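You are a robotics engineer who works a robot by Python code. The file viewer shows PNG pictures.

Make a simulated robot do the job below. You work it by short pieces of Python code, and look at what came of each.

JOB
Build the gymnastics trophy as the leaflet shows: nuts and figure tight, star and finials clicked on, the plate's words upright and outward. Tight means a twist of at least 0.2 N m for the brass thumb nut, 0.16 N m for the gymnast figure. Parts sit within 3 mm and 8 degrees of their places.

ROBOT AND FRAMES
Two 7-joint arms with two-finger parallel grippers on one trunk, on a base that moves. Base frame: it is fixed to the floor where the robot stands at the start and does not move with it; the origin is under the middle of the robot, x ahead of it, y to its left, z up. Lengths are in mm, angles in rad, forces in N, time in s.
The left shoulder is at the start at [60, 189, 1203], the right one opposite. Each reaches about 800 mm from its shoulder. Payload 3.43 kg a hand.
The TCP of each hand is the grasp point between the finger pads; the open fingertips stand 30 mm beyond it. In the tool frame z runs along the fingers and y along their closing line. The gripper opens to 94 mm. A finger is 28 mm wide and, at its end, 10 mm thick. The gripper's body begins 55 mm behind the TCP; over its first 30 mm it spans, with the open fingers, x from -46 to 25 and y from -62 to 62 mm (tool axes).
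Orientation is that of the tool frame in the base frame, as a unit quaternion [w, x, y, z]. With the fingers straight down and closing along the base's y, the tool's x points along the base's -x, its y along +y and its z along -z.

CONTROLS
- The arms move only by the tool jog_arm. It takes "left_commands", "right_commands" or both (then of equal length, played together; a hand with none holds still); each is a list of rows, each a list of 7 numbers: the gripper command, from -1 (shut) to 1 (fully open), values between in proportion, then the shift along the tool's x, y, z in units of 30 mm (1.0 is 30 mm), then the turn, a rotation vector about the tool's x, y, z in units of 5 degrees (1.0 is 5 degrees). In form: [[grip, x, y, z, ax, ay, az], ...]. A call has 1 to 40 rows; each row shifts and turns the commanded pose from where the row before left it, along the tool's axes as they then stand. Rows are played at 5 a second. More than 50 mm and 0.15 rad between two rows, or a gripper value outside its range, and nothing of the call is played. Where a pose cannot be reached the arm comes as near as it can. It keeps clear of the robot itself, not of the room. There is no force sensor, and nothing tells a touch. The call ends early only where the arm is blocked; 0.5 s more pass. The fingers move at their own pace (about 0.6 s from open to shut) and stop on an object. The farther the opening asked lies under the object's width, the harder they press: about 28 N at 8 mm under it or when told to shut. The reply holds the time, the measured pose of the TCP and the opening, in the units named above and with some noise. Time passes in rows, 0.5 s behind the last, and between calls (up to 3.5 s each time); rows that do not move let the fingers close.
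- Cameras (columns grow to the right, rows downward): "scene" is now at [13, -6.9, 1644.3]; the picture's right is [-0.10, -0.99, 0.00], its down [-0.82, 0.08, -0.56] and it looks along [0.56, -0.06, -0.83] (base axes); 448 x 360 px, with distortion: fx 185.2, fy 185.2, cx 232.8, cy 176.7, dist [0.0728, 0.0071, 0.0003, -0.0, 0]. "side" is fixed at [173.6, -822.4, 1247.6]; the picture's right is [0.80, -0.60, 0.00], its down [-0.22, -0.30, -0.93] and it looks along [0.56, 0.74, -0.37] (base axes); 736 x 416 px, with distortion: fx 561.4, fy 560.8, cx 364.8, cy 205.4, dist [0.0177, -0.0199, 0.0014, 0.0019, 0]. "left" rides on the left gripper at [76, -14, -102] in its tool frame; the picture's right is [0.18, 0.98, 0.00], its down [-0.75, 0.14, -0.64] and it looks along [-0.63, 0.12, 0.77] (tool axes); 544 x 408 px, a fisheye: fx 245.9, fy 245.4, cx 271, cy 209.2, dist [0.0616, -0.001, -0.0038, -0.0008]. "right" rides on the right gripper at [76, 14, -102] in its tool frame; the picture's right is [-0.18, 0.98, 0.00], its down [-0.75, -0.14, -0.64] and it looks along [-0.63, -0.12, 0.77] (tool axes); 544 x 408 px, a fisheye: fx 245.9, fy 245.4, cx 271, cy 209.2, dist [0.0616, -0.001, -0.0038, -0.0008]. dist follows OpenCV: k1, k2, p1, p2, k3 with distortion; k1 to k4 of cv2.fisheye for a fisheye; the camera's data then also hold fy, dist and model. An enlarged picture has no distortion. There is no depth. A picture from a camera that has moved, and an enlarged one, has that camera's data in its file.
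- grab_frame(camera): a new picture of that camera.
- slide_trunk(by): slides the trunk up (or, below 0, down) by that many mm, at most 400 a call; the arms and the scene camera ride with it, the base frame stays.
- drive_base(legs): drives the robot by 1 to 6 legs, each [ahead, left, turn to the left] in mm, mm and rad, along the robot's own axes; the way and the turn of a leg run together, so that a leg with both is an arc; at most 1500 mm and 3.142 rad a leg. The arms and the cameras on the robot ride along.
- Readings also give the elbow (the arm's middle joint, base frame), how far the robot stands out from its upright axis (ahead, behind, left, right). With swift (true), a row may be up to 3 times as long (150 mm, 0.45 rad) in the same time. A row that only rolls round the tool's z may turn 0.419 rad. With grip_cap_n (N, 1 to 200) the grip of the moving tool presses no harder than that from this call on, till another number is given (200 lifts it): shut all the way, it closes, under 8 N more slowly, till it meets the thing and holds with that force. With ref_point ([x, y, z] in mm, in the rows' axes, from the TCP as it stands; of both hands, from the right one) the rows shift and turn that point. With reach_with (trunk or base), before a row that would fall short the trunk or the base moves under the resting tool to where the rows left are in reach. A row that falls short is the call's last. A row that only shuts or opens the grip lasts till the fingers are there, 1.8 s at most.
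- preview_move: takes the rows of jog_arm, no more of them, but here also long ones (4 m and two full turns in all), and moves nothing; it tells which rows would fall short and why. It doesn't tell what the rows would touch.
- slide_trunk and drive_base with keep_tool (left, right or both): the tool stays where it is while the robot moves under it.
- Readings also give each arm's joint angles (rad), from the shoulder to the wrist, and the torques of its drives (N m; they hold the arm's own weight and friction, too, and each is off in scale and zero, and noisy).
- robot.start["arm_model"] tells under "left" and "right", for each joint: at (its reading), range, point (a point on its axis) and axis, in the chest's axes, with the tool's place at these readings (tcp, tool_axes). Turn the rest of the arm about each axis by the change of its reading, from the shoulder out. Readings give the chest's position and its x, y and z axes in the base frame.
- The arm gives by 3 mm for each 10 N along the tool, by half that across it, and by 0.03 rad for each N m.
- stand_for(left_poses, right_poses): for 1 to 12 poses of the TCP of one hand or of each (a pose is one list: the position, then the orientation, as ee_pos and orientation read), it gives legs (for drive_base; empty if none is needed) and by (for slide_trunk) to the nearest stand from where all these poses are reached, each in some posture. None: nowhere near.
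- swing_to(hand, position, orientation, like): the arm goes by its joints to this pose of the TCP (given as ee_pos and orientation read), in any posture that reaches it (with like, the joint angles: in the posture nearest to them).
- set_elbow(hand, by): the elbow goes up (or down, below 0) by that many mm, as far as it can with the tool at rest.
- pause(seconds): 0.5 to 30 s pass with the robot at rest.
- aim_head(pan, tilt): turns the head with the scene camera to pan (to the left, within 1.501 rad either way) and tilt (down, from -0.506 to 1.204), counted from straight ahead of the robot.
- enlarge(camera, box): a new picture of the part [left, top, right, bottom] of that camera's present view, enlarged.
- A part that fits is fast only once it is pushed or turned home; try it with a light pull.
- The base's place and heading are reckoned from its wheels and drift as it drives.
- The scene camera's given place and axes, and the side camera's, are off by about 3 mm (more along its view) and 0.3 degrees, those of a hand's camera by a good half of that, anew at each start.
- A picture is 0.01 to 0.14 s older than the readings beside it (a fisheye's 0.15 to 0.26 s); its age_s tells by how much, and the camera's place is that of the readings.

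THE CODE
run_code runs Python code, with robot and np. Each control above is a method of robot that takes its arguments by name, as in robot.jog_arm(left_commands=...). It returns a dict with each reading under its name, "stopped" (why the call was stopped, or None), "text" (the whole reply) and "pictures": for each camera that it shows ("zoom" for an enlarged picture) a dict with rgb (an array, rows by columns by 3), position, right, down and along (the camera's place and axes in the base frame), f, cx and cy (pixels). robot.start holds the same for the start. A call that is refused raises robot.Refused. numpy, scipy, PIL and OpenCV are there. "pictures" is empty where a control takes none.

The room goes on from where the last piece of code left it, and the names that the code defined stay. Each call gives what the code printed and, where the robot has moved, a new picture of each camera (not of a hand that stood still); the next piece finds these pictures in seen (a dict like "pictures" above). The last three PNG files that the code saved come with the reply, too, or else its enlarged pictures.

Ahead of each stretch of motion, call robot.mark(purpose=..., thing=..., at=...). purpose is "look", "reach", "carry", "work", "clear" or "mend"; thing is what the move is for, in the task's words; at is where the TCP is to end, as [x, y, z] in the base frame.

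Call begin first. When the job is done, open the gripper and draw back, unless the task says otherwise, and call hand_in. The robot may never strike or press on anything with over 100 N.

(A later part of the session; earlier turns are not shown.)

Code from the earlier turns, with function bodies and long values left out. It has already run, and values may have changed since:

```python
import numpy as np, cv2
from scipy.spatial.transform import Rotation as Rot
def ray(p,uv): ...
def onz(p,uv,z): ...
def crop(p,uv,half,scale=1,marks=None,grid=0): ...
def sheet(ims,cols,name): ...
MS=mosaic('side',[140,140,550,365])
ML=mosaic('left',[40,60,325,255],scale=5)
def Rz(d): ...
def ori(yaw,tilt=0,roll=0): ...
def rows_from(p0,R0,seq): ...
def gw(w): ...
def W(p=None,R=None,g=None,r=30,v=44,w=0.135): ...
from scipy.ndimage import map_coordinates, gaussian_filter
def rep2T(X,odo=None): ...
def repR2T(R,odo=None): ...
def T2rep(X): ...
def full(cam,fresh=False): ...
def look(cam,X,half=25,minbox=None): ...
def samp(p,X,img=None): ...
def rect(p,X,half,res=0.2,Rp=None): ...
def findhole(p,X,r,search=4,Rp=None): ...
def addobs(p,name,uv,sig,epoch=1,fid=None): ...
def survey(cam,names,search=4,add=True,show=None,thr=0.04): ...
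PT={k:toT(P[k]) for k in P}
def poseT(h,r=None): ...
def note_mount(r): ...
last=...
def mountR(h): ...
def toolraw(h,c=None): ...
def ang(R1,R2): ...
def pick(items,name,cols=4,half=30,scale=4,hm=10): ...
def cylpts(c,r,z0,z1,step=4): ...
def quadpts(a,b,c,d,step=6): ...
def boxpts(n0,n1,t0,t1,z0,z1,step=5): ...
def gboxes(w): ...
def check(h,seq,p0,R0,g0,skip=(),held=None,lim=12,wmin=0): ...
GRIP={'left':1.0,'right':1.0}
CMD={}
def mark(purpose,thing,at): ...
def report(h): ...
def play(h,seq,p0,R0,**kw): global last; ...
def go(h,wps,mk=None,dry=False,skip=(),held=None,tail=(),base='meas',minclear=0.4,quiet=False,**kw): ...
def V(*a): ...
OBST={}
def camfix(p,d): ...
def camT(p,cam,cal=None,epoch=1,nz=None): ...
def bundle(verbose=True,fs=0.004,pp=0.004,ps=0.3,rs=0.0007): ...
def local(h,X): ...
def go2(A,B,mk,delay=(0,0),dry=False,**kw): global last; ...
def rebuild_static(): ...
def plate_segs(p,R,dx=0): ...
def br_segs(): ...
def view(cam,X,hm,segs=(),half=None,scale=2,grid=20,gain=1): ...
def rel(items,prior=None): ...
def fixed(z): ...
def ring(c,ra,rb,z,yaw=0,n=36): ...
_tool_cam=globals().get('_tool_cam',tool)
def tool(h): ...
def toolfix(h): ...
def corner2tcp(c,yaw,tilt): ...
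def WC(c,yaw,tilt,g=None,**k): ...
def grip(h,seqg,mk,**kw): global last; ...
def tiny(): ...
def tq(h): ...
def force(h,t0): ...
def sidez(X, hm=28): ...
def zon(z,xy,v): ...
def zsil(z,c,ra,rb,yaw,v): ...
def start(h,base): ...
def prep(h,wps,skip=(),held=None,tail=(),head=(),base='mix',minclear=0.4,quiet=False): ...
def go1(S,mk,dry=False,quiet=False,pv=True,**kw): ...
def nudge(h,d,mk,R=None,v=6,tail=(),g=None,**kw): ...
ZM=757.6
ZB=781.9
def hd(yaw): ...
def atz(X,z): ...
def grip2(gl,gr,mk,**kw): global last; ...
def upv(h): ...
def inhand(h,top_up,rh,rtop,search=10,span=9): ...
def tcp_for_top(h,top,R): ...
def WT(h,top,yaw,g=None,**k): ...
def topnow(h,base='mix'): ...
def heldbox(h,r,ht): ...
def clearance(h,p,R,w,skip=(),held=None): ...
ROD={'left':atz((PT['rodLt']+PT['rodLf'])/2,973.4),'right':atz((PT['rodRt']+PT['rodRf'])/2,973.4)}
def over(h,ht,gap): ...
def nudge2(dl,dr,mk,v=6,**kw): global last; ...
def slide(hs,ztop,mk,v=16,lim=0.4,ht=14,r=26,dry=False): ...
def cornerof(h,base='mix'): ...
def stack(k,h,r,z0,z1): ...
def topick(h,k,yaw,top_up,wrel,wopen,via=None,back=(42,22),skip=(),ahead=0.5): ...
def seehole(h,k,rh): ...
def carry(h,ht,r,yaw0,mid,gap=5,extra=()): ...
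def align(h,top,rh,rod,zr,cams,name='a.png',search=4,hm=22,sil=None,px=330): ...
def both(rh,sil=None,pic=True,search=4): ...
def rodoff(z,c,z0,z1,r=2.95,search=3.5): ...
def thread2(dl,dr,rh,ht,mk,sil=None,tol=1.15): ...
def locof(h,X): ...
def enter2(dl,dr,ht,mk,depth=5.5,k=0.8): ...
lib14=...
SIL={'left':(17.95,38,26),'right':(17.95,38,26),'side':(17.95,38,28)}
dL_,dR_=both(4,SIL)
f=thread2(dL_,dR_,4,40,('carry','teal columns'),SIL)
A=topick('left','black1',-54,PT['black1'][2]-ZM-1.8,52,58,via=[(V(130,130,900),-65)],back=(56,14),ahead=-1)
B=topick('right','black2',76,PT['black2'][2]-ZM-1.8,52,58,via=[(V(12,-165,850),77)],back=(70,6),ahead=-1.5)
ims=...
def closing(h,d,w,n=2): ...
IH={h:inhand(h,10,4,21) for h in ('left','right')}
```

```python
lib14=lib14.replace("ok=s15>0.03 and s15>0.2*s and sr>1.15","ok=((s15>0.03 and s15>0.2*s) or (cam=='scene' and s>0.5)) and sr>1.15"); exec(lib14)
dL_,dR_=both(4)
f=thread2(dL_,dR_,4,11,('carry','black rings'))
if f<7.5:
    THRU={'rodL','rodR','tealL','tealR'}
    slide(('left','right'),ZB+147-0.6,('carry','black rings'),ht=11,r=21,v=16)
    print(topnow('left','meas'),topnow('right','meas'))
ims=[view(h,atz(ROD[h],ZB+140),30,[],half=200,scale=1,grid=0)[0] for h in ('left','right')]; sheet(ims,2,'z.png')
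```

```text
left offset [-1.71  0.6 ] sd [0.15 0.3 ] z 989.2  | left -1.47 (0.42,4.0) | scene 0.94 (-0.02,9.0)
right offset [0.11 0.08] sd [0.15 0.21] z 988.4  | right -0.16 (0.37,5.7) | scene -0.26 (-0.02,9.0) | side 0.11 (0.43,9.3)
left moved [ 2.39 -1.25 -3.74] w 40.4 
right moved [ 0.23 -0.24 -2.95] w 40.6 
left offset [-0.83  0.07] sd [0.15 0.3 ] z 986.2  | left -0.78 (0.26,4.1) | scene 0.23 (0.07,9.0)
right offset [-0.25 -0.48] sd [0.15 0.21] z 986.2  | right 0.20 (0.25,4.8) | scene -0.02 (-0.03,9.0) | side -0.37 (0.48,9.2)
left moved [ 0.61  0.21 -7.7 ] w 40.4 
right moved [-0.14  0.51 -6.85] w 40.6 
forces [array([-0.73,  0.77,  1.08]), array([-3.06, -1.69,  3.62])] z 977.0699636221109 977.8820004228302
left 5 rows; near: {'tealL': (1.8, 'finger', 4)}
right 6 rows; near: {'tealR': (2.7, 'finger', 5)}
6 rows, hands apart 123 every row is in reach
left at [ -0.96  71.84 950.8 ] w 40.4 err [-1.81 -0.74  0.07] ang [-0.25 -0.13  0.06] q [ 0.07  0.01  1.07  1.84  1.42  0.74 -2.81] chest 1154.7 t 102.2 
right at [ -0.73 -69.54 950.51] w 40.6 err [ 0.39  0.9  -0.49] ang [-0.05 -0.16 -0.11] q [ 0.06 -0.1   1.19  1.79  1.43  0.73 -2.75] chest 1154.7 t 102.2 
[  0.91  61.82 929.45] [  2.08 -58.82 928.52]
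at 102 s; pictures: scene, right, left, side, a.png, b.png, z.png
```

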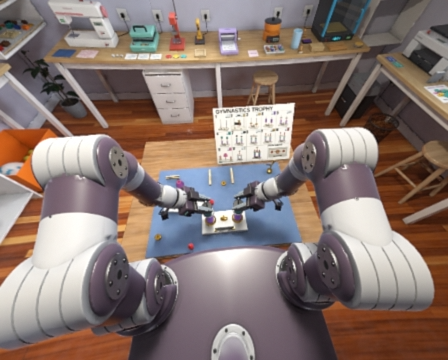

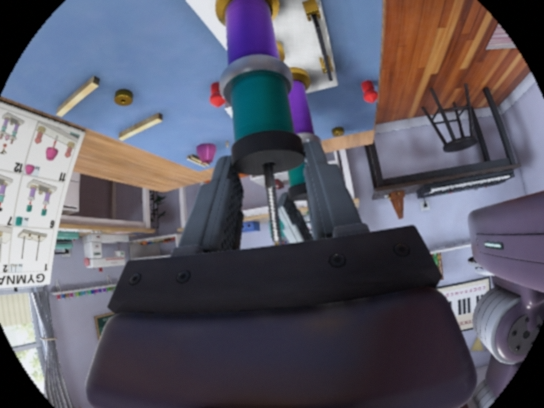

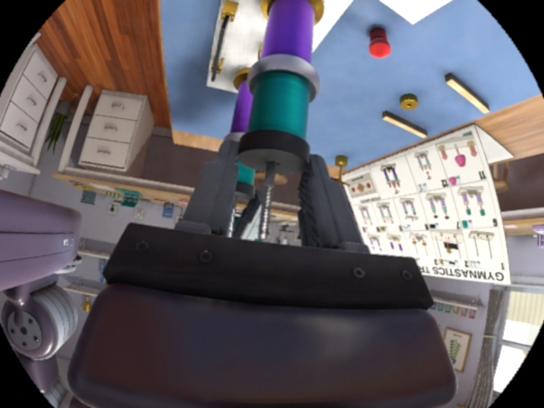

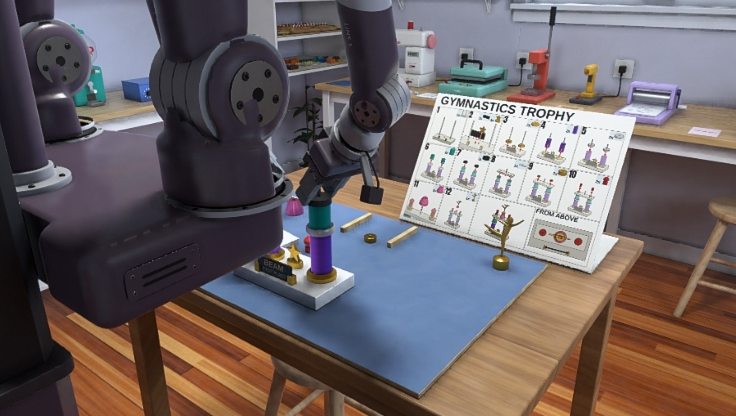

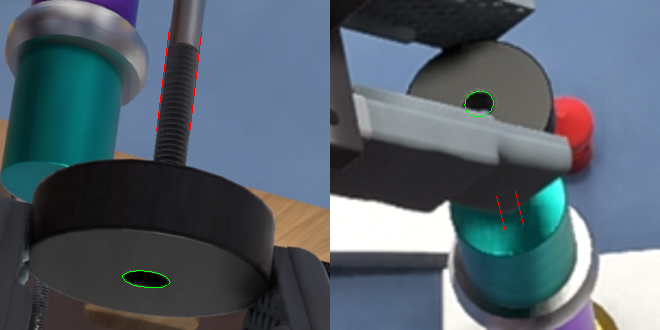

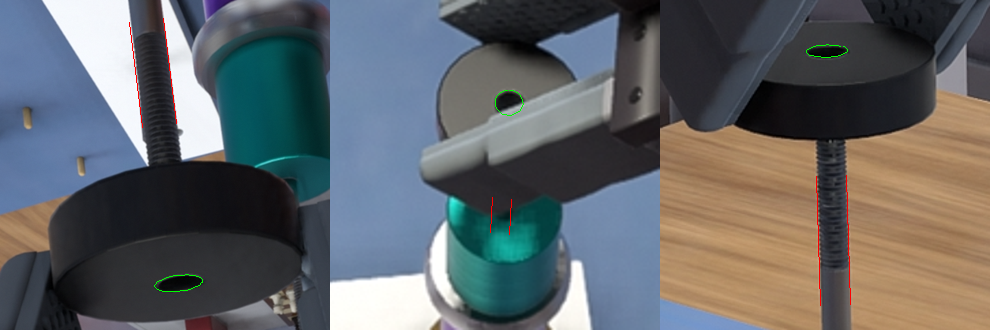

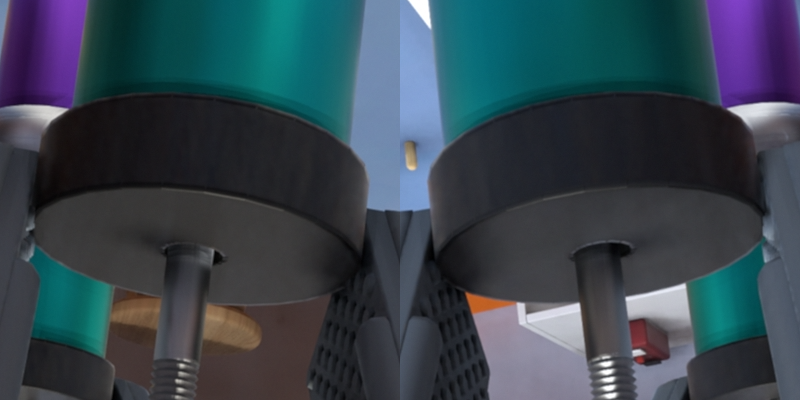

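```python
stack('blackL','left',21,ZB+136,ZB+147); stack('blackR','right',21,ZB+136,ZB+147); THRU=set()
MS_T=camT(MS,'side',epoch=0)
pegs=[onz(MS_T,uv,ZM) for uv in [(512,506),(698,431),(827,475)]]; pegs.append(pegs[0]+pegs[2]-pegs[1]); print(np.array(pegs))
OBST['pegs']=np.vstack([cylpts(q,2.6,ZM,ZM+13) for q in pegs])
print({k:PT[k] for k in ('slabL','slabR','sFL','sBL','sFR','sBR','sstud')})
ax=PT['slabL']-PT['slabR']; print(np.linalg.norm(ax)); ax/=np.linalg.norm(ax); side_=np.cross(ax,V(0,0,1)); side_/=np.linalg.norm(side_); nrm=np.cross(side_,ax)
RS=np.stack([ax,side_,-nrm],1); print(np.linalg.det(RS),ang(RS,ori(-90)))
SLC=(PT['slabL']+PT['slabR'])/2; G_=SLC+nrm*15
OBST['slab']=np.vstack([quadpts(SLC+ax*90+side_*27-nrm*d_,SLC+ax*90-side_*27-nrm*d_,SLC-ax*90-side_*27-nrm*d_,SLC-ax*90+side_*27-nrm*d_,4) for d_ in (0,6,12)]+[cylpts(PT['sstud'],3,778,824)])
c=cornerof('left')
A=prep('left',[WC(c-45*hd(-80)+V(0,0,12),-80,42,r=22,v=30),W(G_+V(-25,-5,140),Rot.from_matrix([RS,ori(-80,42)]).mean(weights=[.75,.25]).as_matrix(),gw(74),r=60),W(G_+nrm*55,RS,gw(76),r=15),W(G_+nrm*12,r=2,v=28),W(G_,v=10)],head=[gw(56)])
c=cornerof('right')
B=prep('right',[WC(c-50*hd(78)+V(0,0,10),78,42,r=25,v=30),WC(V(0,-185,985),80,42)],head=[gw(56)])
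go2(A,B,('reach','top slab'))
p,R=_tool_cam('left'); ims=[]
for k in ('slabL','slabR'):
    z=look('left',PT[k],14); Xh,uv,s,s15=findhole(z,PT[k],4.1,5,RS); print(k,R.T@(Xh-p),s,s15); ims.append(crop(z,uv,100,2,marks=[uv]))
for h in ROD:
    z=look('scene',atz(ROD[h],955),30); print(h,rodoff(z,ROD[h],938,968))
sheet(ims,2,'z.png')
```

```text
[[ 83.26 291.08 757.6 ]
 [173.57 290.92 757.6 ]
 [172.98 220.48 757.6 ]
 [ 82.67 220.63 757.6 ]]
{'slabL': array([ 90.92, 245.63, 785.84]), 'slabR': array([ 82.22, 122.29, 773.76]), 'sFL': array([ 66.37, 275.33, 788.21]), 'sBL': array([119.43, 271.23, 788.61]), 'sFR': array([ 55.25,  96.06, 768.98]), 'sBR': array([107.06,  92.9 , 770.33]), 'sstud': array([ 86.19, 180.15, 823.47])}
124.22973548961873
1.0 [ 5.58 -0.2  -4.03]
left 15 rows; near: {'slab': (11.0, 'finger', 12), 'tealL': (11.0, 'finger', 0), 'blackL': (6.1, 'finger', 0), 'mat': (5.9, 'finger', 13)}
right 8 rows; near: {'tealR': (11.4, 'finger', 0), 'blackR': (6.9, 'finger', 0)}
15 rows, hands apart 123 every row is in reach
left at [ 85.7  182.19 792.51] w 75.4 err [-0.77 -0.31 -2.22] ang [ 0.07  0.15 -0.09] q [-0.07  0.73  0.74  1.45 -0.42  0.24 -1.16] chest 1156.0 t 105.8 
right at [  -1.22 -194.4  1014.57] w 56.1 err [ 0.46  0.12 -2.09] ang [-0.04 -0.01 -0.17] q [ 0.52 -0.02  0.85  1.87  0.88  0.96 -2.62] chest 1156.0 t 105.8 
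slabL [62.03 -0.12 12.79] 0.8395947492859177 0.5263489437029901
slabR [-67.71   5.95  12.65] 0.019373502600798148 -0.0033533657616912523
left (np.float64(0.040000000000003144), array([-0.21,  0.98,  0.  ]), 4.455869702598071)
right (np.float64(-0.2399999999999971), array([0.17, 0.99, 0.  ]), 3.8971172365341826)
at 106 s; pictures: scene, right, left, side, z.png
```

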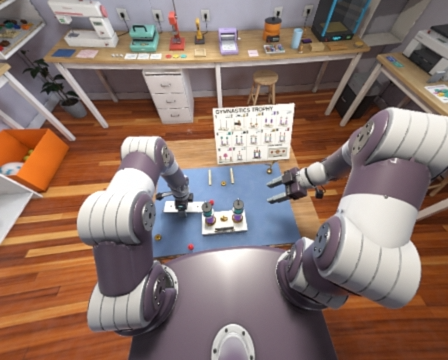

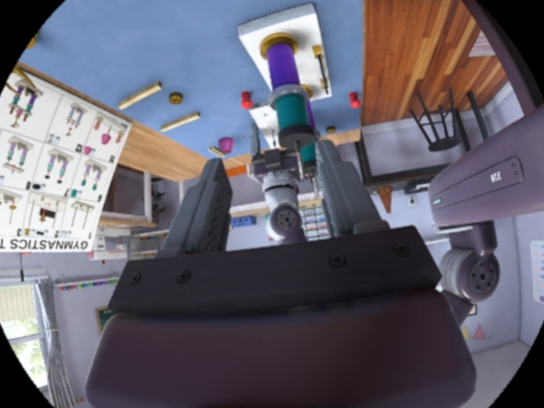

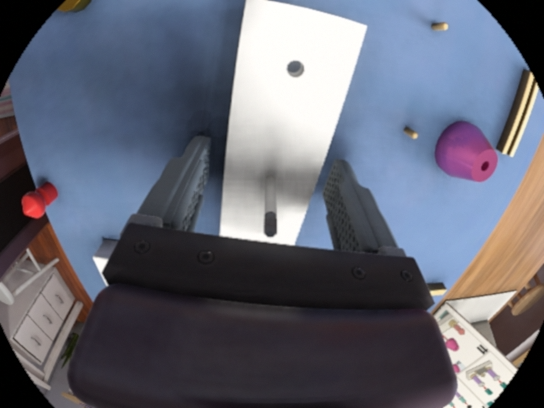

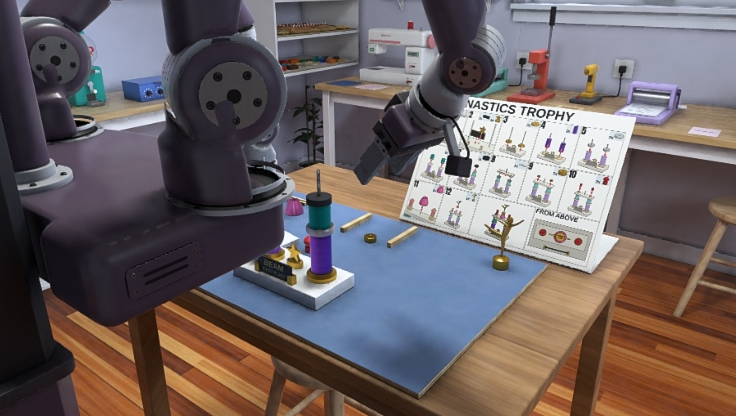

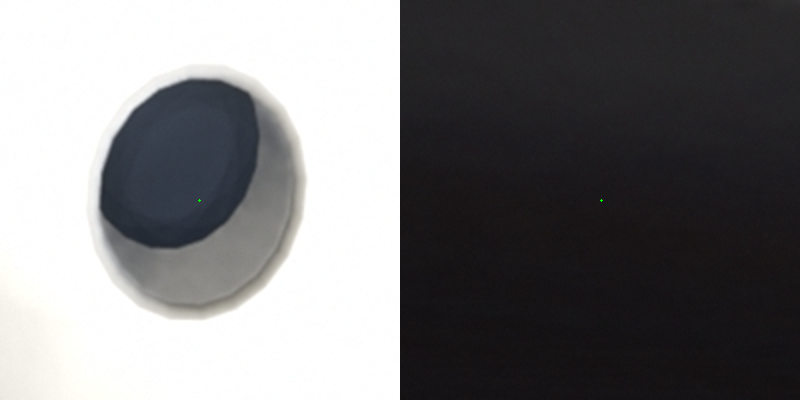

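```python
grip('left',[gw(60),gw(55),-1],('reach','top slab'))
p,R=_tool_cam('left'); z=look('left',PT['slabL'],14); Xh,uv,s,s15=findhole(z,PT['slabL'],4.1,5,RS); HL=R.T@(Xh-p); print(HL)
del OBST['slab']
TC=(ROD['left']+ROD['right'])/2; RL=ori(-90); p=CMD['left'][0]
zt=973.4+5+12+13.5
A=prep('left',[W(p+V(0,0,25),r=12,v=18),W(p+V(0,0,130),RL,r=50),W(V(70,150,zt+22),r=40),W(V(TC[0],TC[1]-(HL[0]-62),zt+20),r=14),W(V(TC[0],TC[1]-(HL[0]-62),zt),v=10)],held=((0,0,19.5),(90,27,6)),skip=('pegs',))
go1(A,('carry','top slab'))
p,R=_tool_cam('left')
a,za=view('left',p+R@HL,12,[],half=130,scale=2,gain=1.0)
b,zb_=view('side',ROD['right']+V(0,0,5),30,[],half=104,scale=2.5)
c_,zc_=view('right',ROD['right']+V(0,0,5),30,[],half=200,scale=1.3)
sheet([a,b,c_],3,'z.png')
```

```text
left w 53.8 
[61.66  0.07 12.74]
left 16 rows; near: {'rodL': (3.9, 'held', 15), 'rodR': (3.9, 'held', 15), 'base': (9.5, 'held', 0), 'mat': (10.2, 'held', 0)}
left at [   0.46   -0.17 1002.84] w 53.8 err [-0.51 -1.01 -1.06] ang [ 0.22 -0.09  0.07] q [-0.6   0.18  0.5   1.88 -0.01  0.58 -0.96] chest 1156.2 t 111.5
at 112 s; pictures: scene, left, side, z.png
```

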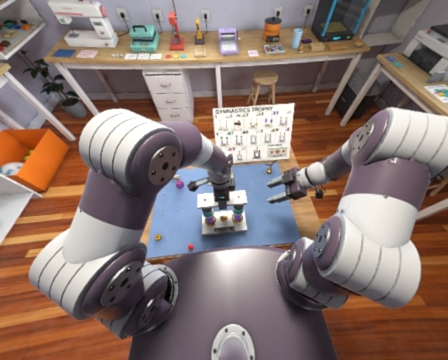

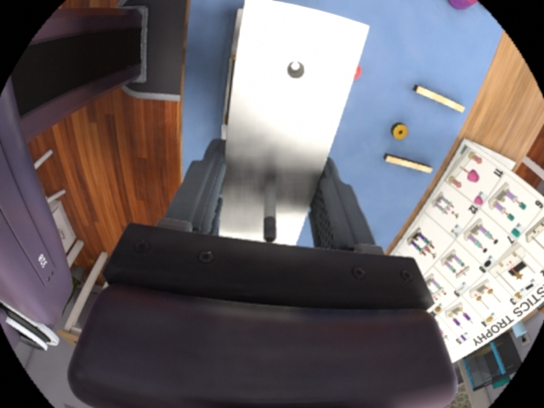

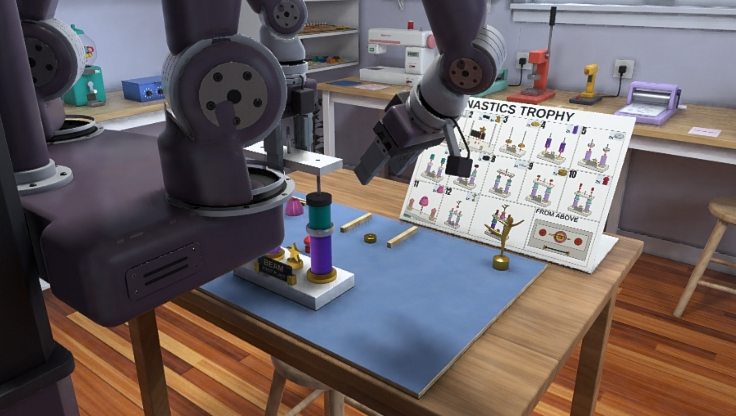

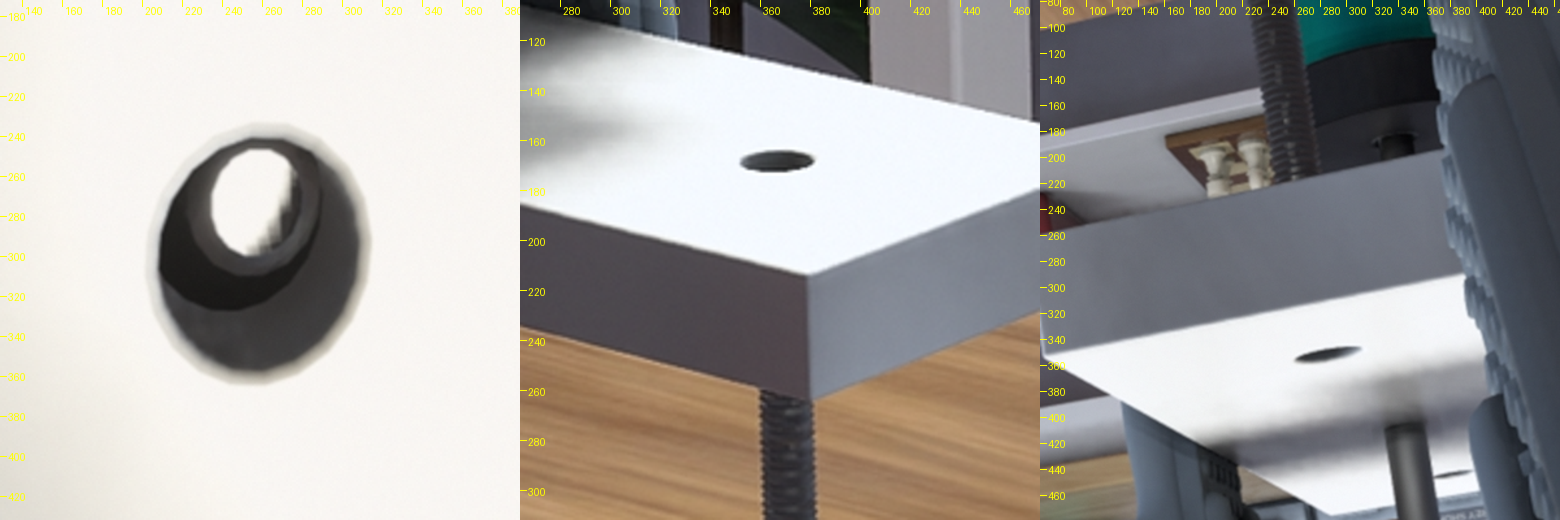

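```python
def slabR_off(name=None):
    p,R=start('left','mix'); top=p+R@(HL-V(124.1,0,0))
    return align('right',top,4.1,ROD['right'],{'right':(940,958),'side':(940,958),'scene':(940,960)},['right','side','scene'],name)
dR_=slabR_off('z.png')
p,R=_tool_cam('left'); zt_=(p+R@HL)[2]; gap=start('left','mix')[0][2]-HL[2]-973.4
dL_=(onz(za,(257.5,298.5),zt_)-onz(za,(256,272.5),zt_-gap))[:2]; print(dL_,gap)
```

```text
right offset [-0.42 -0.17] sd [0.13 0.19] z 990.6  | right 0.36 (0.16,3.4) | side 0.20 (0.53,8.5) | scene -0.38 (0.85,9.0)
[-1.48  0.11] 17.33397909259031
at 112 s; pictures: z.png
```

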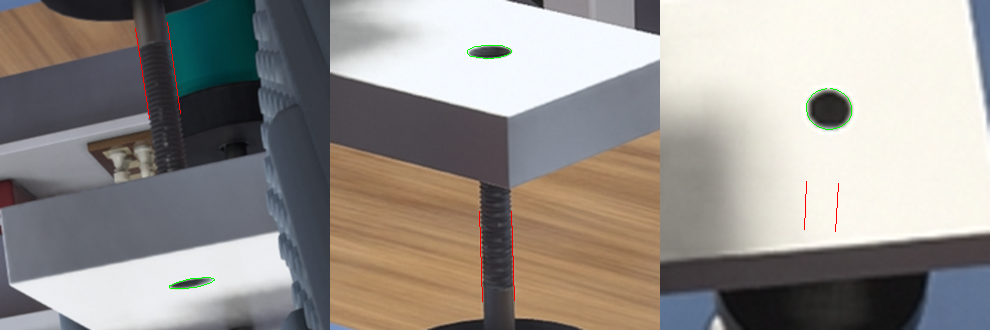

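```python
T0=tq('left')
nudge('left',(0.9,0,-3),('carry','top slab'),R=Rz(-0.48)@CMD['left'][1])
dR_=slabR_off()
p,R=_tool_cam('left'); a,za=view('left',p+R@HL,12,[],half=100,scale=2.5,gain=1.0); a.save('z.png')
```

```text
left moved [ 1.58  0.4  -2.74] asked [ 0.9  0.  -3. ] w 53.8 
right offset [-0.04 -0.08] sd [0.13 0.19] z 987.7  | right 0.03 (0.22,3.5) | side -0.05 (0.57,8.5) | scene -0.04 (0.83,9.0)
at 112 s; pictures: scene, side, z.png
```

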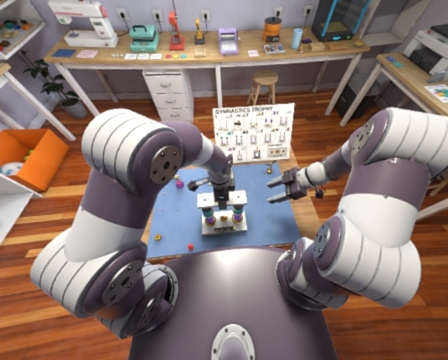

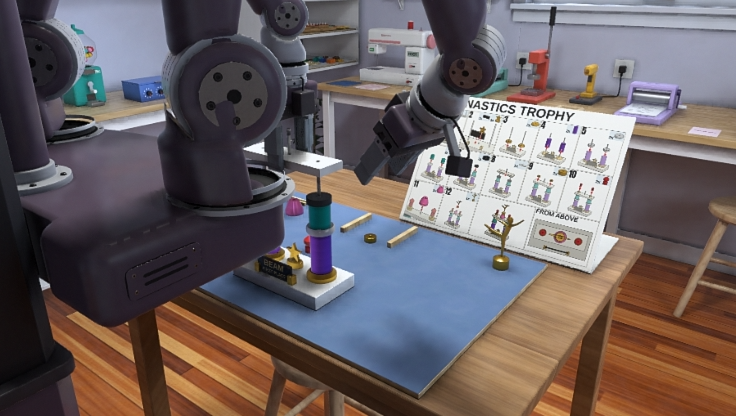

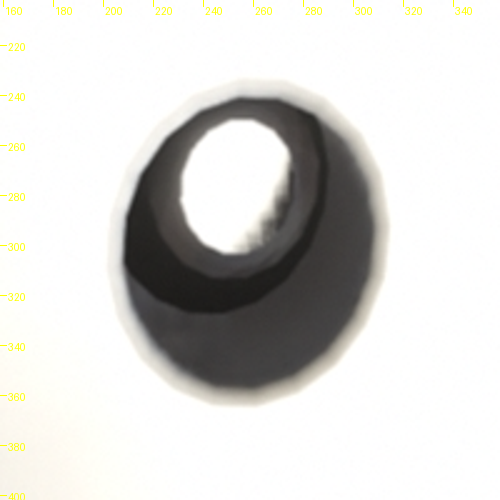

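```python
print((onz(za,(258,298.5),987.7)-onz(za,(253.5,276.5),973.4))[:2])
nudge('left',(0.4,0,-8),('carry','top slab'),R=Rz(-0.3)@CMD['left'][1],v=4); F_=force('left',T0); zt_=tool('left')[0][2]-HL[2]; print(F_,zt_)
if F_[2]>-6 and zt_<982.5:
    nudge('left',(0,0,ZB+159-0.3-(start('left','mix')[0][2]-HL[2])),('carry','top slab'),v=12); print(force('left',T0),tool('left')[0][2]-HL[2])
b,zb_=view('side',ROD['right']+V(0,0,-30),40,[],half=(200,140),scale=2,grid=0); b.save('z.png')
```

```text
[-0.91  0.11]
left moved [-0.13  0.08 -7.96] asked [ 0.4  0.  -8. ] w 53.8 
[0.53 0.3  0.01] 979.3899492269098
left moved [  0.44   0.39 -37.19] asked [  0.     0.   -39.25] w 53.8 
[ 2.45  0.68 -9.76] 942.2004319616078
at 114 s; pictures: scene, left, side, z.png
```

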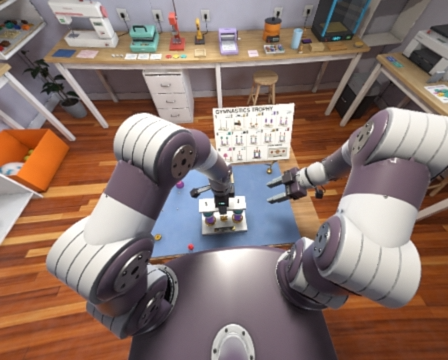

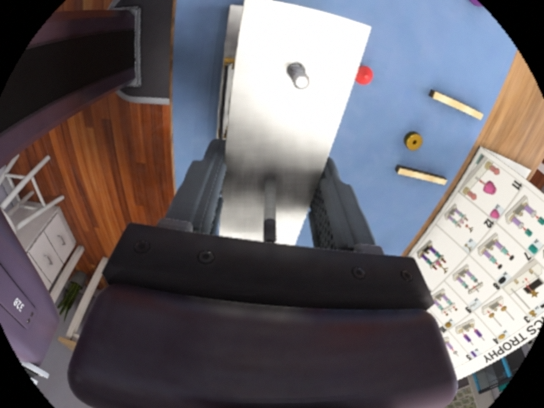

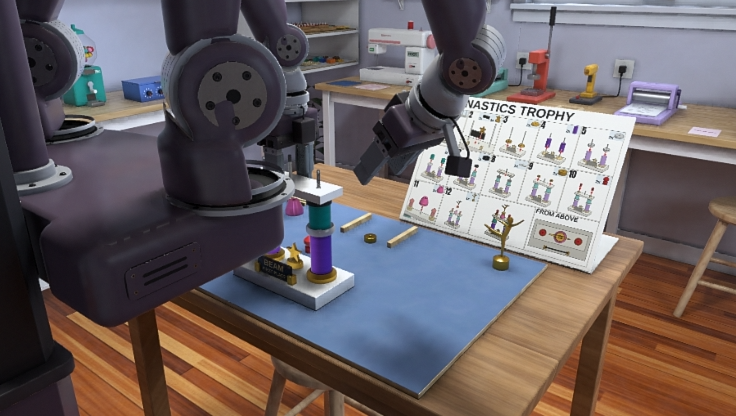

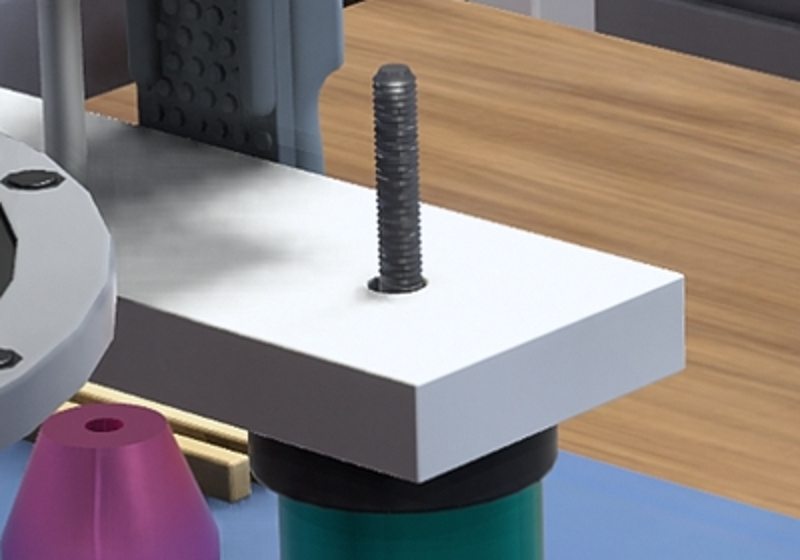

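```python
ZS=941.8
OBST['slab']=boxpts(TC[0]-27,TC[0]+27,TC[1]-90,TC[1]+90,ZS-12,ZS,4); OBST['sstud']=cylpts(TC,3,ZS,ZS+44)
def facets(z,X,n=12,ra=12.55):
    """heading (mod 30 degrees) of a flat of the nut's top"""
    a=np.radians(np.arange(0,360,2.)); rs=np.arange(11.5,14,0.04); U=np.c_[np.cos(a),np.sin(a),0*a]
    I=np.log(samp(z,X+rs[None,:,None]*U[:,None,:])+15); G=np.linalg.norm(np.gradient(gaussian_filter(I,(0.5,2,0)),axis=1),axis=2); best=(-1,)
    for ph in np.arange(0,30,1.):
        for r_ in np.arange(11.9,13,0.05):
            rr_=r_/np.cos(np.radians((np.degrees(a)-ph+15)%30-15)); s=np.sqrt(map_coordinates(G,[np.arange(len(a)),(rr_-11.5)/0.04],order=1)).mean()
            if s>best[0]: best=(s,ph,r_)
    return best[1:]
ims=[]
for k in ('nut2','nut1'):
    z=look('scene',PT[k],20)
    if z is not None: ims.append(rect(z,PT[k],16,0.12))
for z,k in ((camT(ML,'left',epoch=0),'nut1'),(MS_T,'nut2')):
    Xh=findhole(z,PT[k],3.15,3)[0]; ims.append(rect(z,Xh,16,0.12)); print(k,facets(z,Xh))
sheet(ims,4,'z.png')
p,R=CMD['left']; NY={'right':135,'left':20}
A=prep('left',[W(p+V(0,0,75),r=25),W(V(-10,140,1030),ori(-55),gw(50),r=60),W(atz(PT['nut1'],860),ori(NY['left']),gw(42))],head=[gw(72)],base='cmd',skip=('slab',))
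B=prep('right',[W(V(130,-120,990),ori(105,16),gw(44),r=70),W(atz(PT['nut2'],865),ori(NY['right']),gw(42),r=15),W(atz(PT['nut2'],815),v=22)])
go2(A,B,('clear','top slab'),delay=(0,5))
```

```text
nut1 (np.float64(6.0), np.float64(12.100000000000003))
nut2 (np.float64(28.0), np.float64(12.60000000000001))
left 21 rows; near: {}
right 14 rows; near: {}
21 rows, hands apart 186 every row is in reach
left at [-43.79 293.46 858.86] w 42.4 err [-1.25 -0.7  -1.14] ang [0.02 0.03 0.18] q [ 0.42  0.33  0.85  1.94 -0.02  0.02 -0.05] chest 1156.6 t 119.9 
right at [206.45 -11.31 814.77] w 41.9 err [-0.98  0.02 -0.23] ang [-0.25  0.09  0.16] q [-0.35  1.11  0.43  0.85 -0.01  0.75 -2.  ] chest 1156.6 t 119.9
at 120 s; pictures: scene, right, left, side, z.png
```

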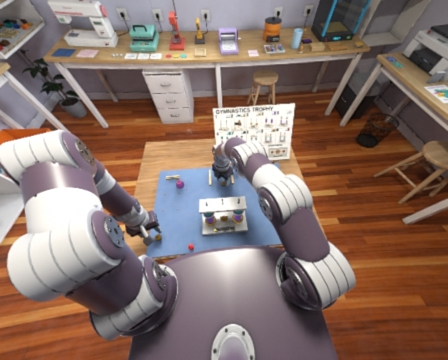

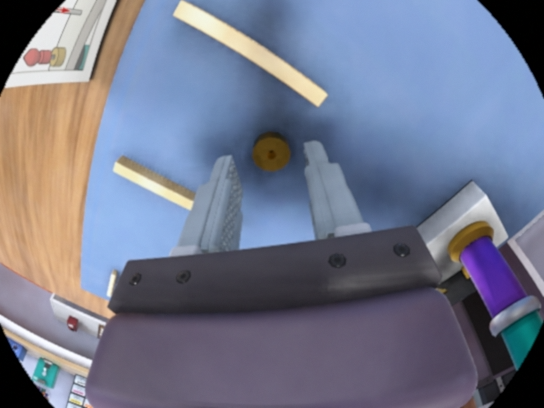

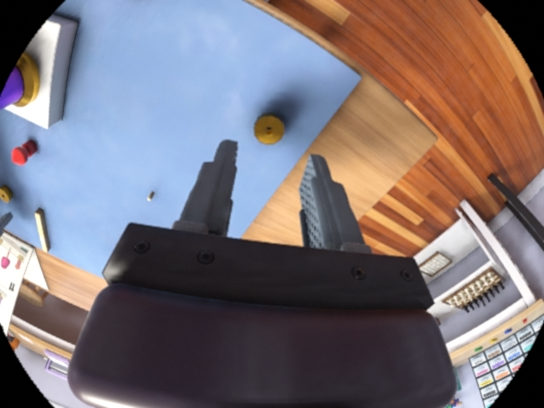

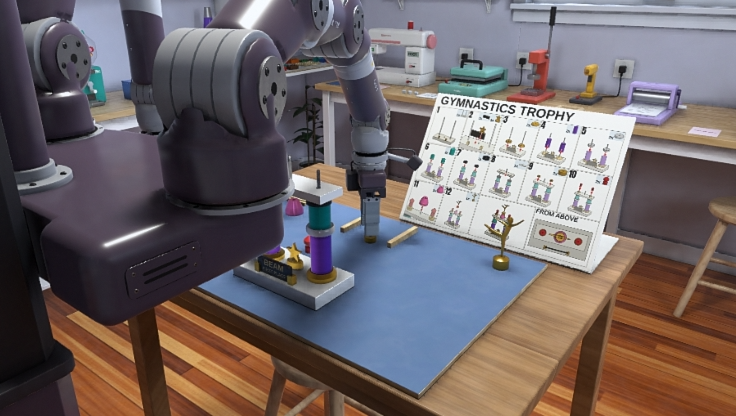

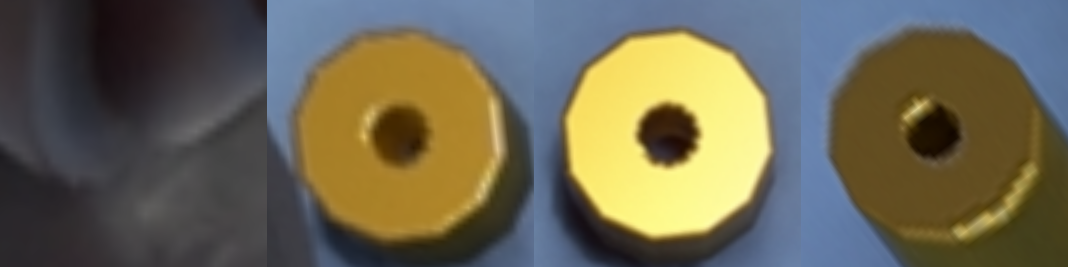

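```python
ims=[]; NF={}
for h,k in (('right','nut2'),('left','nut1')):
    z=look(h,PT[k],20); Xh,uv,s,s15=findhole(z,PT[k],3.15,4); NF[k]=facets(z,Xh); p,R=_tool_cam(h); print(k,Xh-PT[k],s,s15,NF[k],'from tcp',Xh-p); ims.append(rect(z,Xh,16,0.1))
    NF[k]=(NF[k][0],Xh-p)
sheet(ims,2,'z.png')
```

```text
nut2 [-0.34 -0.26  0.  ] 0.326607965472793 -0.037166477899930474 (np.float64(26.0), np.float64(12.650000000000011)) from tcp [  0.37  -1.   -46.7 ]
nut1 [-1.3  -0.82  0.  ] 0.5394763919384269 0.05230012634549723 (np.float64(6.0), np.float64(12.500000000000009)) from tcp [  0.45  -1.15 -89.89]
at 120 s; pictures: z.png
```

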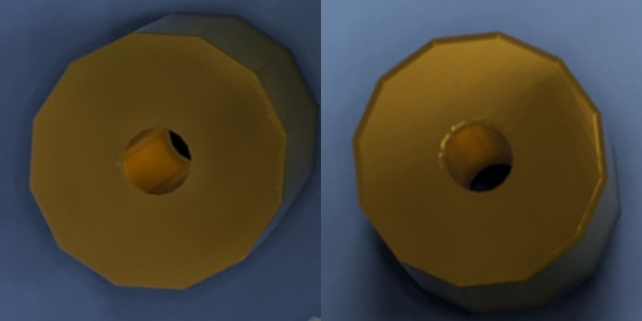

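```python
TILT={'left':0,'right':0}
p,R=start('right','mix'); d=NF['nut2'][1]
A=prep('right',[W(V(p[0]+d[0],p[1]+d[1],ZM+32.3),ori(147),gw(36),v=10)],tail=[gw(28),-1]); go1(A,('reach','brass thumb nut'))
def nut_inhand(h,zt):
    p,R=_tool_cam(h); X=p+R@V(0,0,zt); z=look(h,X,20); Xh,uv,s,s15=findhole(z,X,3.3,4,R@np.diag([1,-1,-1.])); L=R.T@(Xh-p); print(h,'nut in hand',L,round(s,2),round(s15,2)); return L,z,Xh
IH['right'],z,Xh=nut_inhand('right',21.3); print(facets(z,Xh))
del OBST['nut2']
p=CMD['right'][0]
if 23<last['right_width']<26.5:
    A=prep('right',[W(p+V(0,0,40),r=25,v=25),W(V(110,-40,1035),ori(180),r=60),WT('right',over('right',11,22),190,r=12),WT('right',over('right',11,5),190,v=10)],held=heldbox('right',13,11))
    go1(A,('carry','brass thumb nut'))
p,R=tool('right')
a,za=view('right',p+V(0,0,-35),25,[],half=200,scale=1.5,gain=1.3)
b,zb_=view('side',p+V(0,0,-35),28,[],half=100,scale=3,gain=1.2)
c_,zc_=view('scene',p+V(0,0,-35),28,[],half=60,scale=5,gain=1.2)
sheet([a,b,c_],3,'z.png')
```

```text
right 6 rows; near: {'nut2': (4.2, 'finger', 3), 'rails': (12.0, 'finger', 3), 'mat': (2.3, 'finger', 3)}
right at [207.82 -12.02 790.12] w 23.4 err [0.41 0.3  0.22] ang [-0.31  0.12  0.2 ] q [-0.35  1.2   0.41  0.79 -0.01  0.74 -2.21] chest 1156.6 t 121.9 
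right nut in hand [-1.94  3.06 21.3 ] 0.08 -0.0
(np.float64(29.0), np.float64(12.300000000000006))
right 14 rows; near: {'rodR': (3.9, 'held', 13), 'mat': (10.9, 'finger', 0)}
right at [   2.01  -58.08 1009.05] w 23.4 err [-0.33  0.08 -1.65] ang [-0.01 -0.07  0.12] q [-0.44 -0.02  0.66  1.89  0.    0.61 -2.88] chest 1153.0 t 125.1
at 125 s; pictures: scene, right, side, z.png
```

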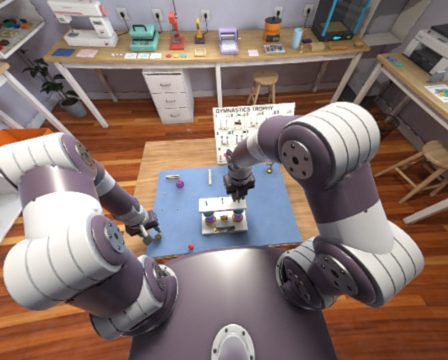

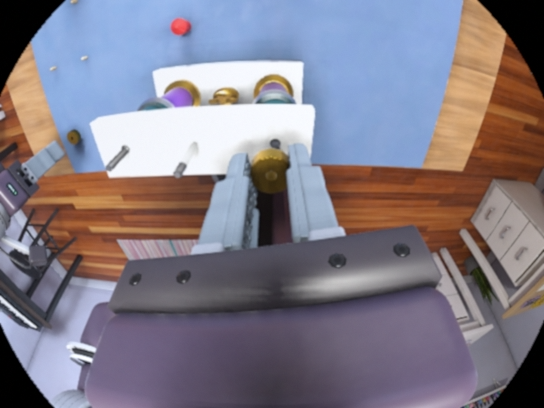

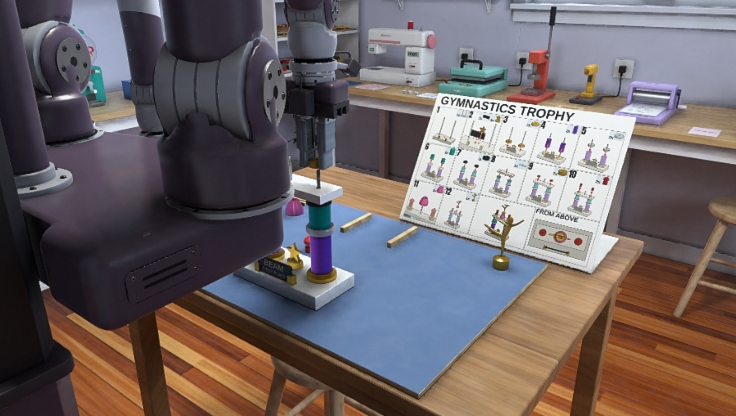

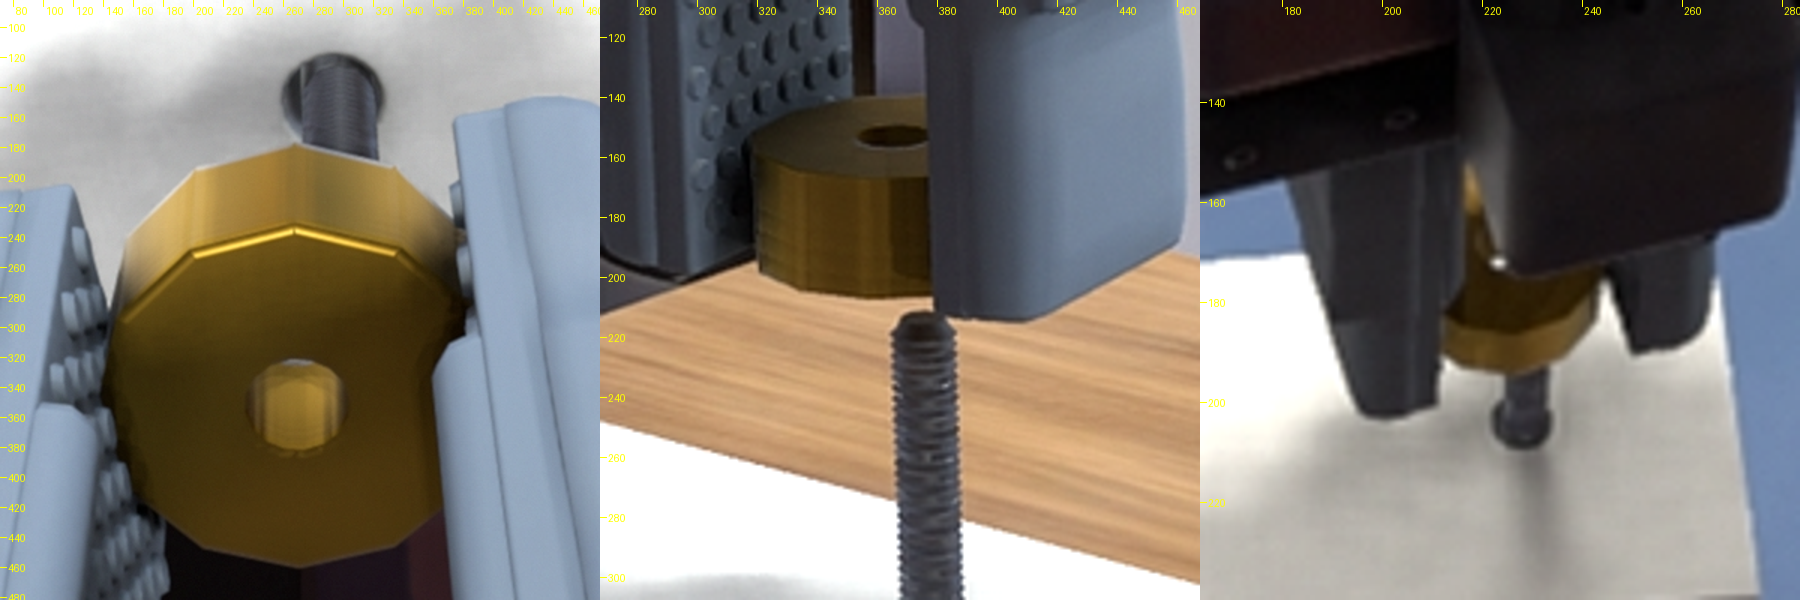

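```python
def lateral(z,uv,rod,zr,D):
    z2=look(z['cam'],V(rod[0],rod[1],np.mean(zr)),14); o,u,sr=rodoff(z2,rod,*zr,search=4.5); oo,dd=ray(z,uv); e=u@(oo+dd*np.linalg.norm(D-oo)-rod)-o; print(z['cam'],'side error',round(e,2),'rod',round(o,2),round(sr,1),u[:2]); return e,u
top=ROD['right']+V(0,0,15)
e1,u1=lateral(za,(269.5,352),ROD['right'],(944,953),top); e2,u2=lateral(zb_,(364.7,152.5),ROD['right'],(950,966),top)
d=np.linalg.solve(np.array([u1[:2],u2[:2]]),[e1,e2]); zt_=zon(zb_,ROD['right'][:2]+d,152.5); print('offset',d,'nut top z',zt_,'rod tip z',zon(zb_,ROD['right'],214))
p,R=_tool_cam('right'); o_,d_=ray(za,(269.5,352)); L=[R.T@(o_+d_*s-p) for s in (130,160)]; L=L[0]+(L[1]-L[0])*(21-L[0][2])/(L[1][2]-L[0][2]); print('in hand (z=21)',L,'tcp z',tool('right')[0][2])
# hand camera alone: the rod's foot in the slab
print('hand only',(onz(za,(269.5,352),zt_)-onz(za,(297,141),ZS))[:2], 'slab top z',zon(zb_,ROD['right'],214)-0)
tiny()
```

```text
right side error -3.37 rod -0.26 1.9 [ 0.05 -1.  ]
side side error 2.2 rod -0.0 7.3 [-0.67  0.74]
offset [0.47 3.39] nut top z 989.6901268449518 rod tip z 973.3668479327599
in hand (z=21) [ 0.1  -0.03 21.  ] tcp z 1009.0450941614429
hand only [0.26 3.51] slab top z 973.3668479327599
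at 125 s; pictures: z.png
```

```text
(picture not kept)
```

```python
IH['right']=V(0.1,0,21)
nudge('right',(-0.35,-3.3,-3.5),('carry','brass thumb nut'),v=5)
def handlat(h,rod,zr):
    p,R=_tool_cam(h); X=p+R@IH[h]; z2=look(h,V(rod[0],rod[1],np.mean(zr)),14); o,u,sr=rodoff(z2,rod,*zr,search=4.5); e=u@(X-rod)-o; print(h,'side error',round(e,2),round(sr,1),u[:2]); return e,u
e1,u1=handlat('right',ROD['right'],(944,950))
z=look('side',ROD['right']+V(0,0,13),14); Xh,uv,s,s15=findhole(z,ROD['right']+V(0,0,12.8),3.3,6); print(s,s15); e2,u2=lateral(z,uv,ROD['right'],(950,966),Xh)
d=np.linalg.solve(np.array([u1[:2],u2[:2]]),[e1,e2]); print('offset',d,zon(z,ROD['right'][:2]+d,uv[1]))
p,R=tool('right')
a,za=view('right',p+V(0,0,-35),25,[],half=200,scale=1.2,gain=1.3)
sheet([a,crop(z,uv,80,3,marks=[uv],grid=20)],2,'z.png')
```

```text
right moved [-0.14 -4.11 -2.2 ] asked [-0.35 -3.3  -3.5 ] w 23.4 
right side error -1.05 1.6 [-0.01 -1.  ]
0.6312309968205637 0.5238770543210688
side side error -0.29 rod -0.0 7.4 [-0.67  0.74]
offset [1.57 1.04] 985.9694437371593
at 126 s; pictures: scene, right, side, z.png
```

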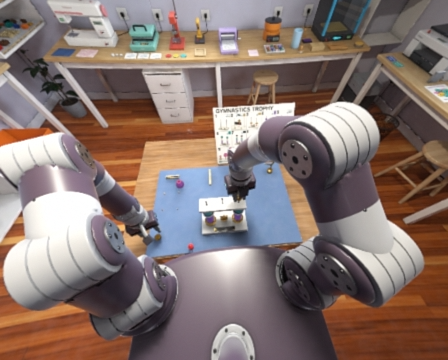

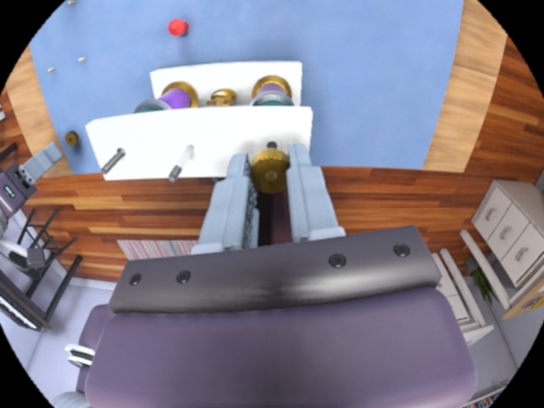

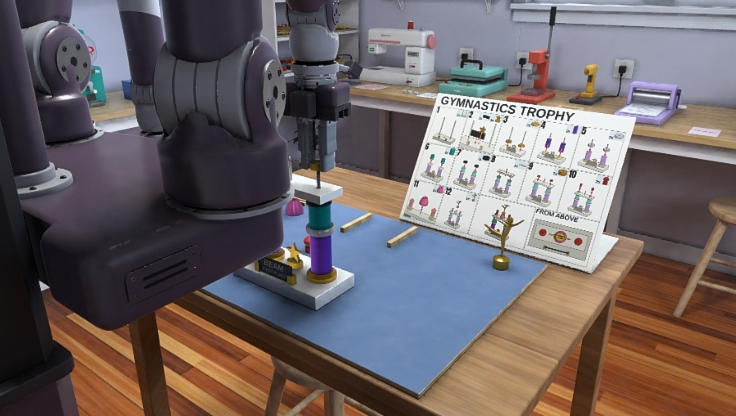

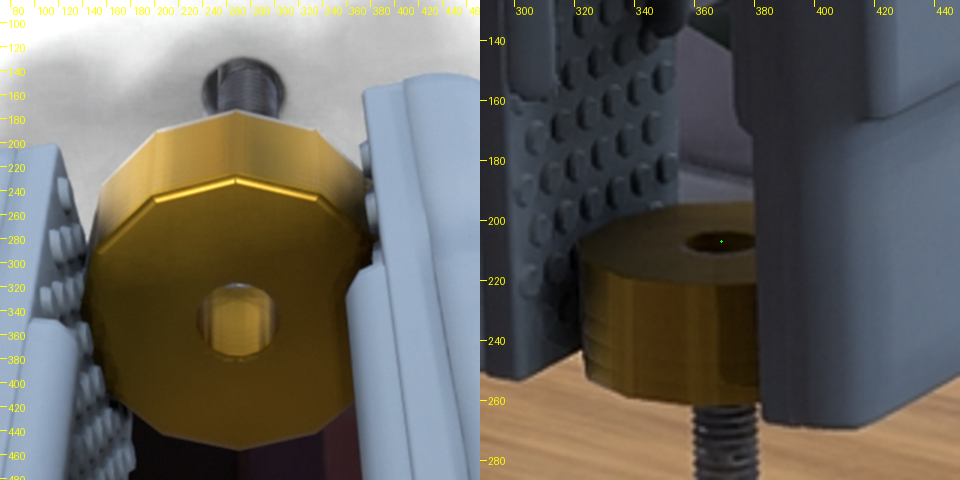

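```python
def nutoffR(zr=(944,949)):
    e1,u1=handlat('right',ROD['right'],zr); top=atz(ROD['right'],topnow('right')[2]+1)
    z=look('side',top,14); Xh,uv,s,s15=findhole(z,top,3.3,7); e2,u2=lateral(z,uv,ROD['right'],(948,958),Xh)
    d=np.linalg.solve(np.array([u1[:2],u2[:2]]),[e1,e2]); zt=zon(z,ROD['right'][:2]+d,uv[1]); print('offset',d,'top z',round(zt,2),round(s,2),round(s15,2))
    p,R=tool('right'); a,za=view('right',p+V(0,0,-35),25,[],half=200,scale=1,gain=1.3)
    sheet([a,crop(z,uv,80,2.5,marks=[uv],grid=20)],2,'z.png'); return d,zt
T0=tq('right')
nudge('right',(-1.35,-0.95,-1.0),('carry','brass thumb nut'),v=3)
d,zt=nutoffR()
```

```text
right moved [-1.31 -0.89 -0.79] asked [-1.35 -0.95 -1.  ] w 23.4 
right side error -0.72 1.7 [-0. -1.]
side side error -0.23 rod -0.04 7.5 [-0.67  0.74]
offset [1.13 0.72] top z 984.73 0.61 0.48
at 126 s; pictures: scene, side, z.png
```

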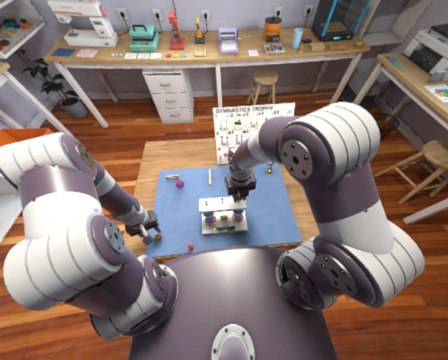

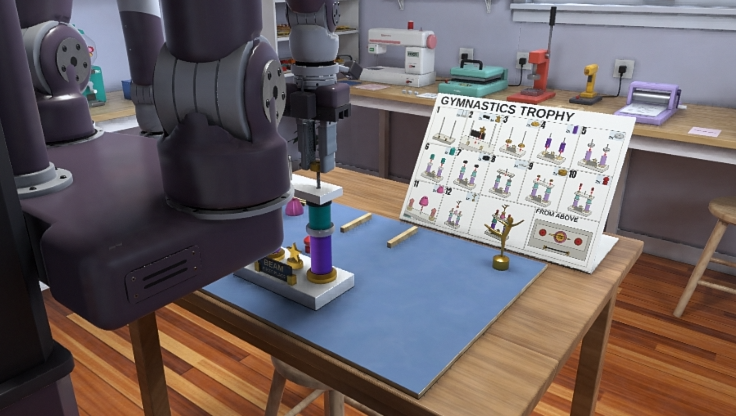

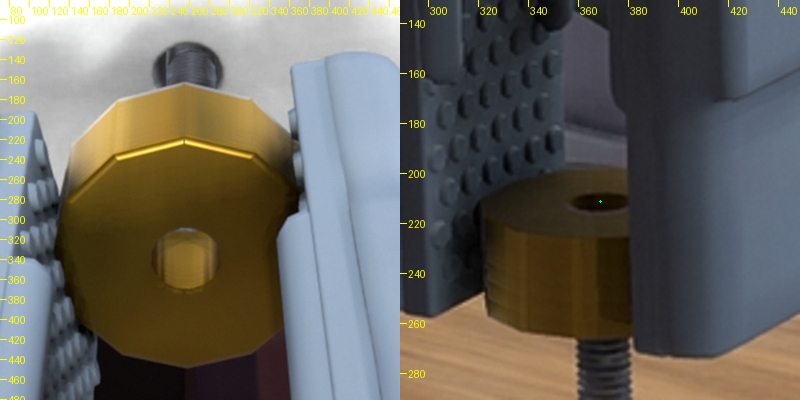

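```python
def settle(s=0.5):
    global last
    last=robot.pause(seconds=s)
settle(); print(last['clock'],tool('right')[0]); d,zt=nutoffR()
```

```text
126.7 [   0.67  -63.02 1006.11]
right side error 0.08 1.4 [-0. -1.]
side side error -0.27 rod -0.04 7.5 [-0.67  0.74]
offset [ 0.32 -0.08] top z 985.19 0.62 0.47
at 127 s; pictures: scene, side, z.png
```

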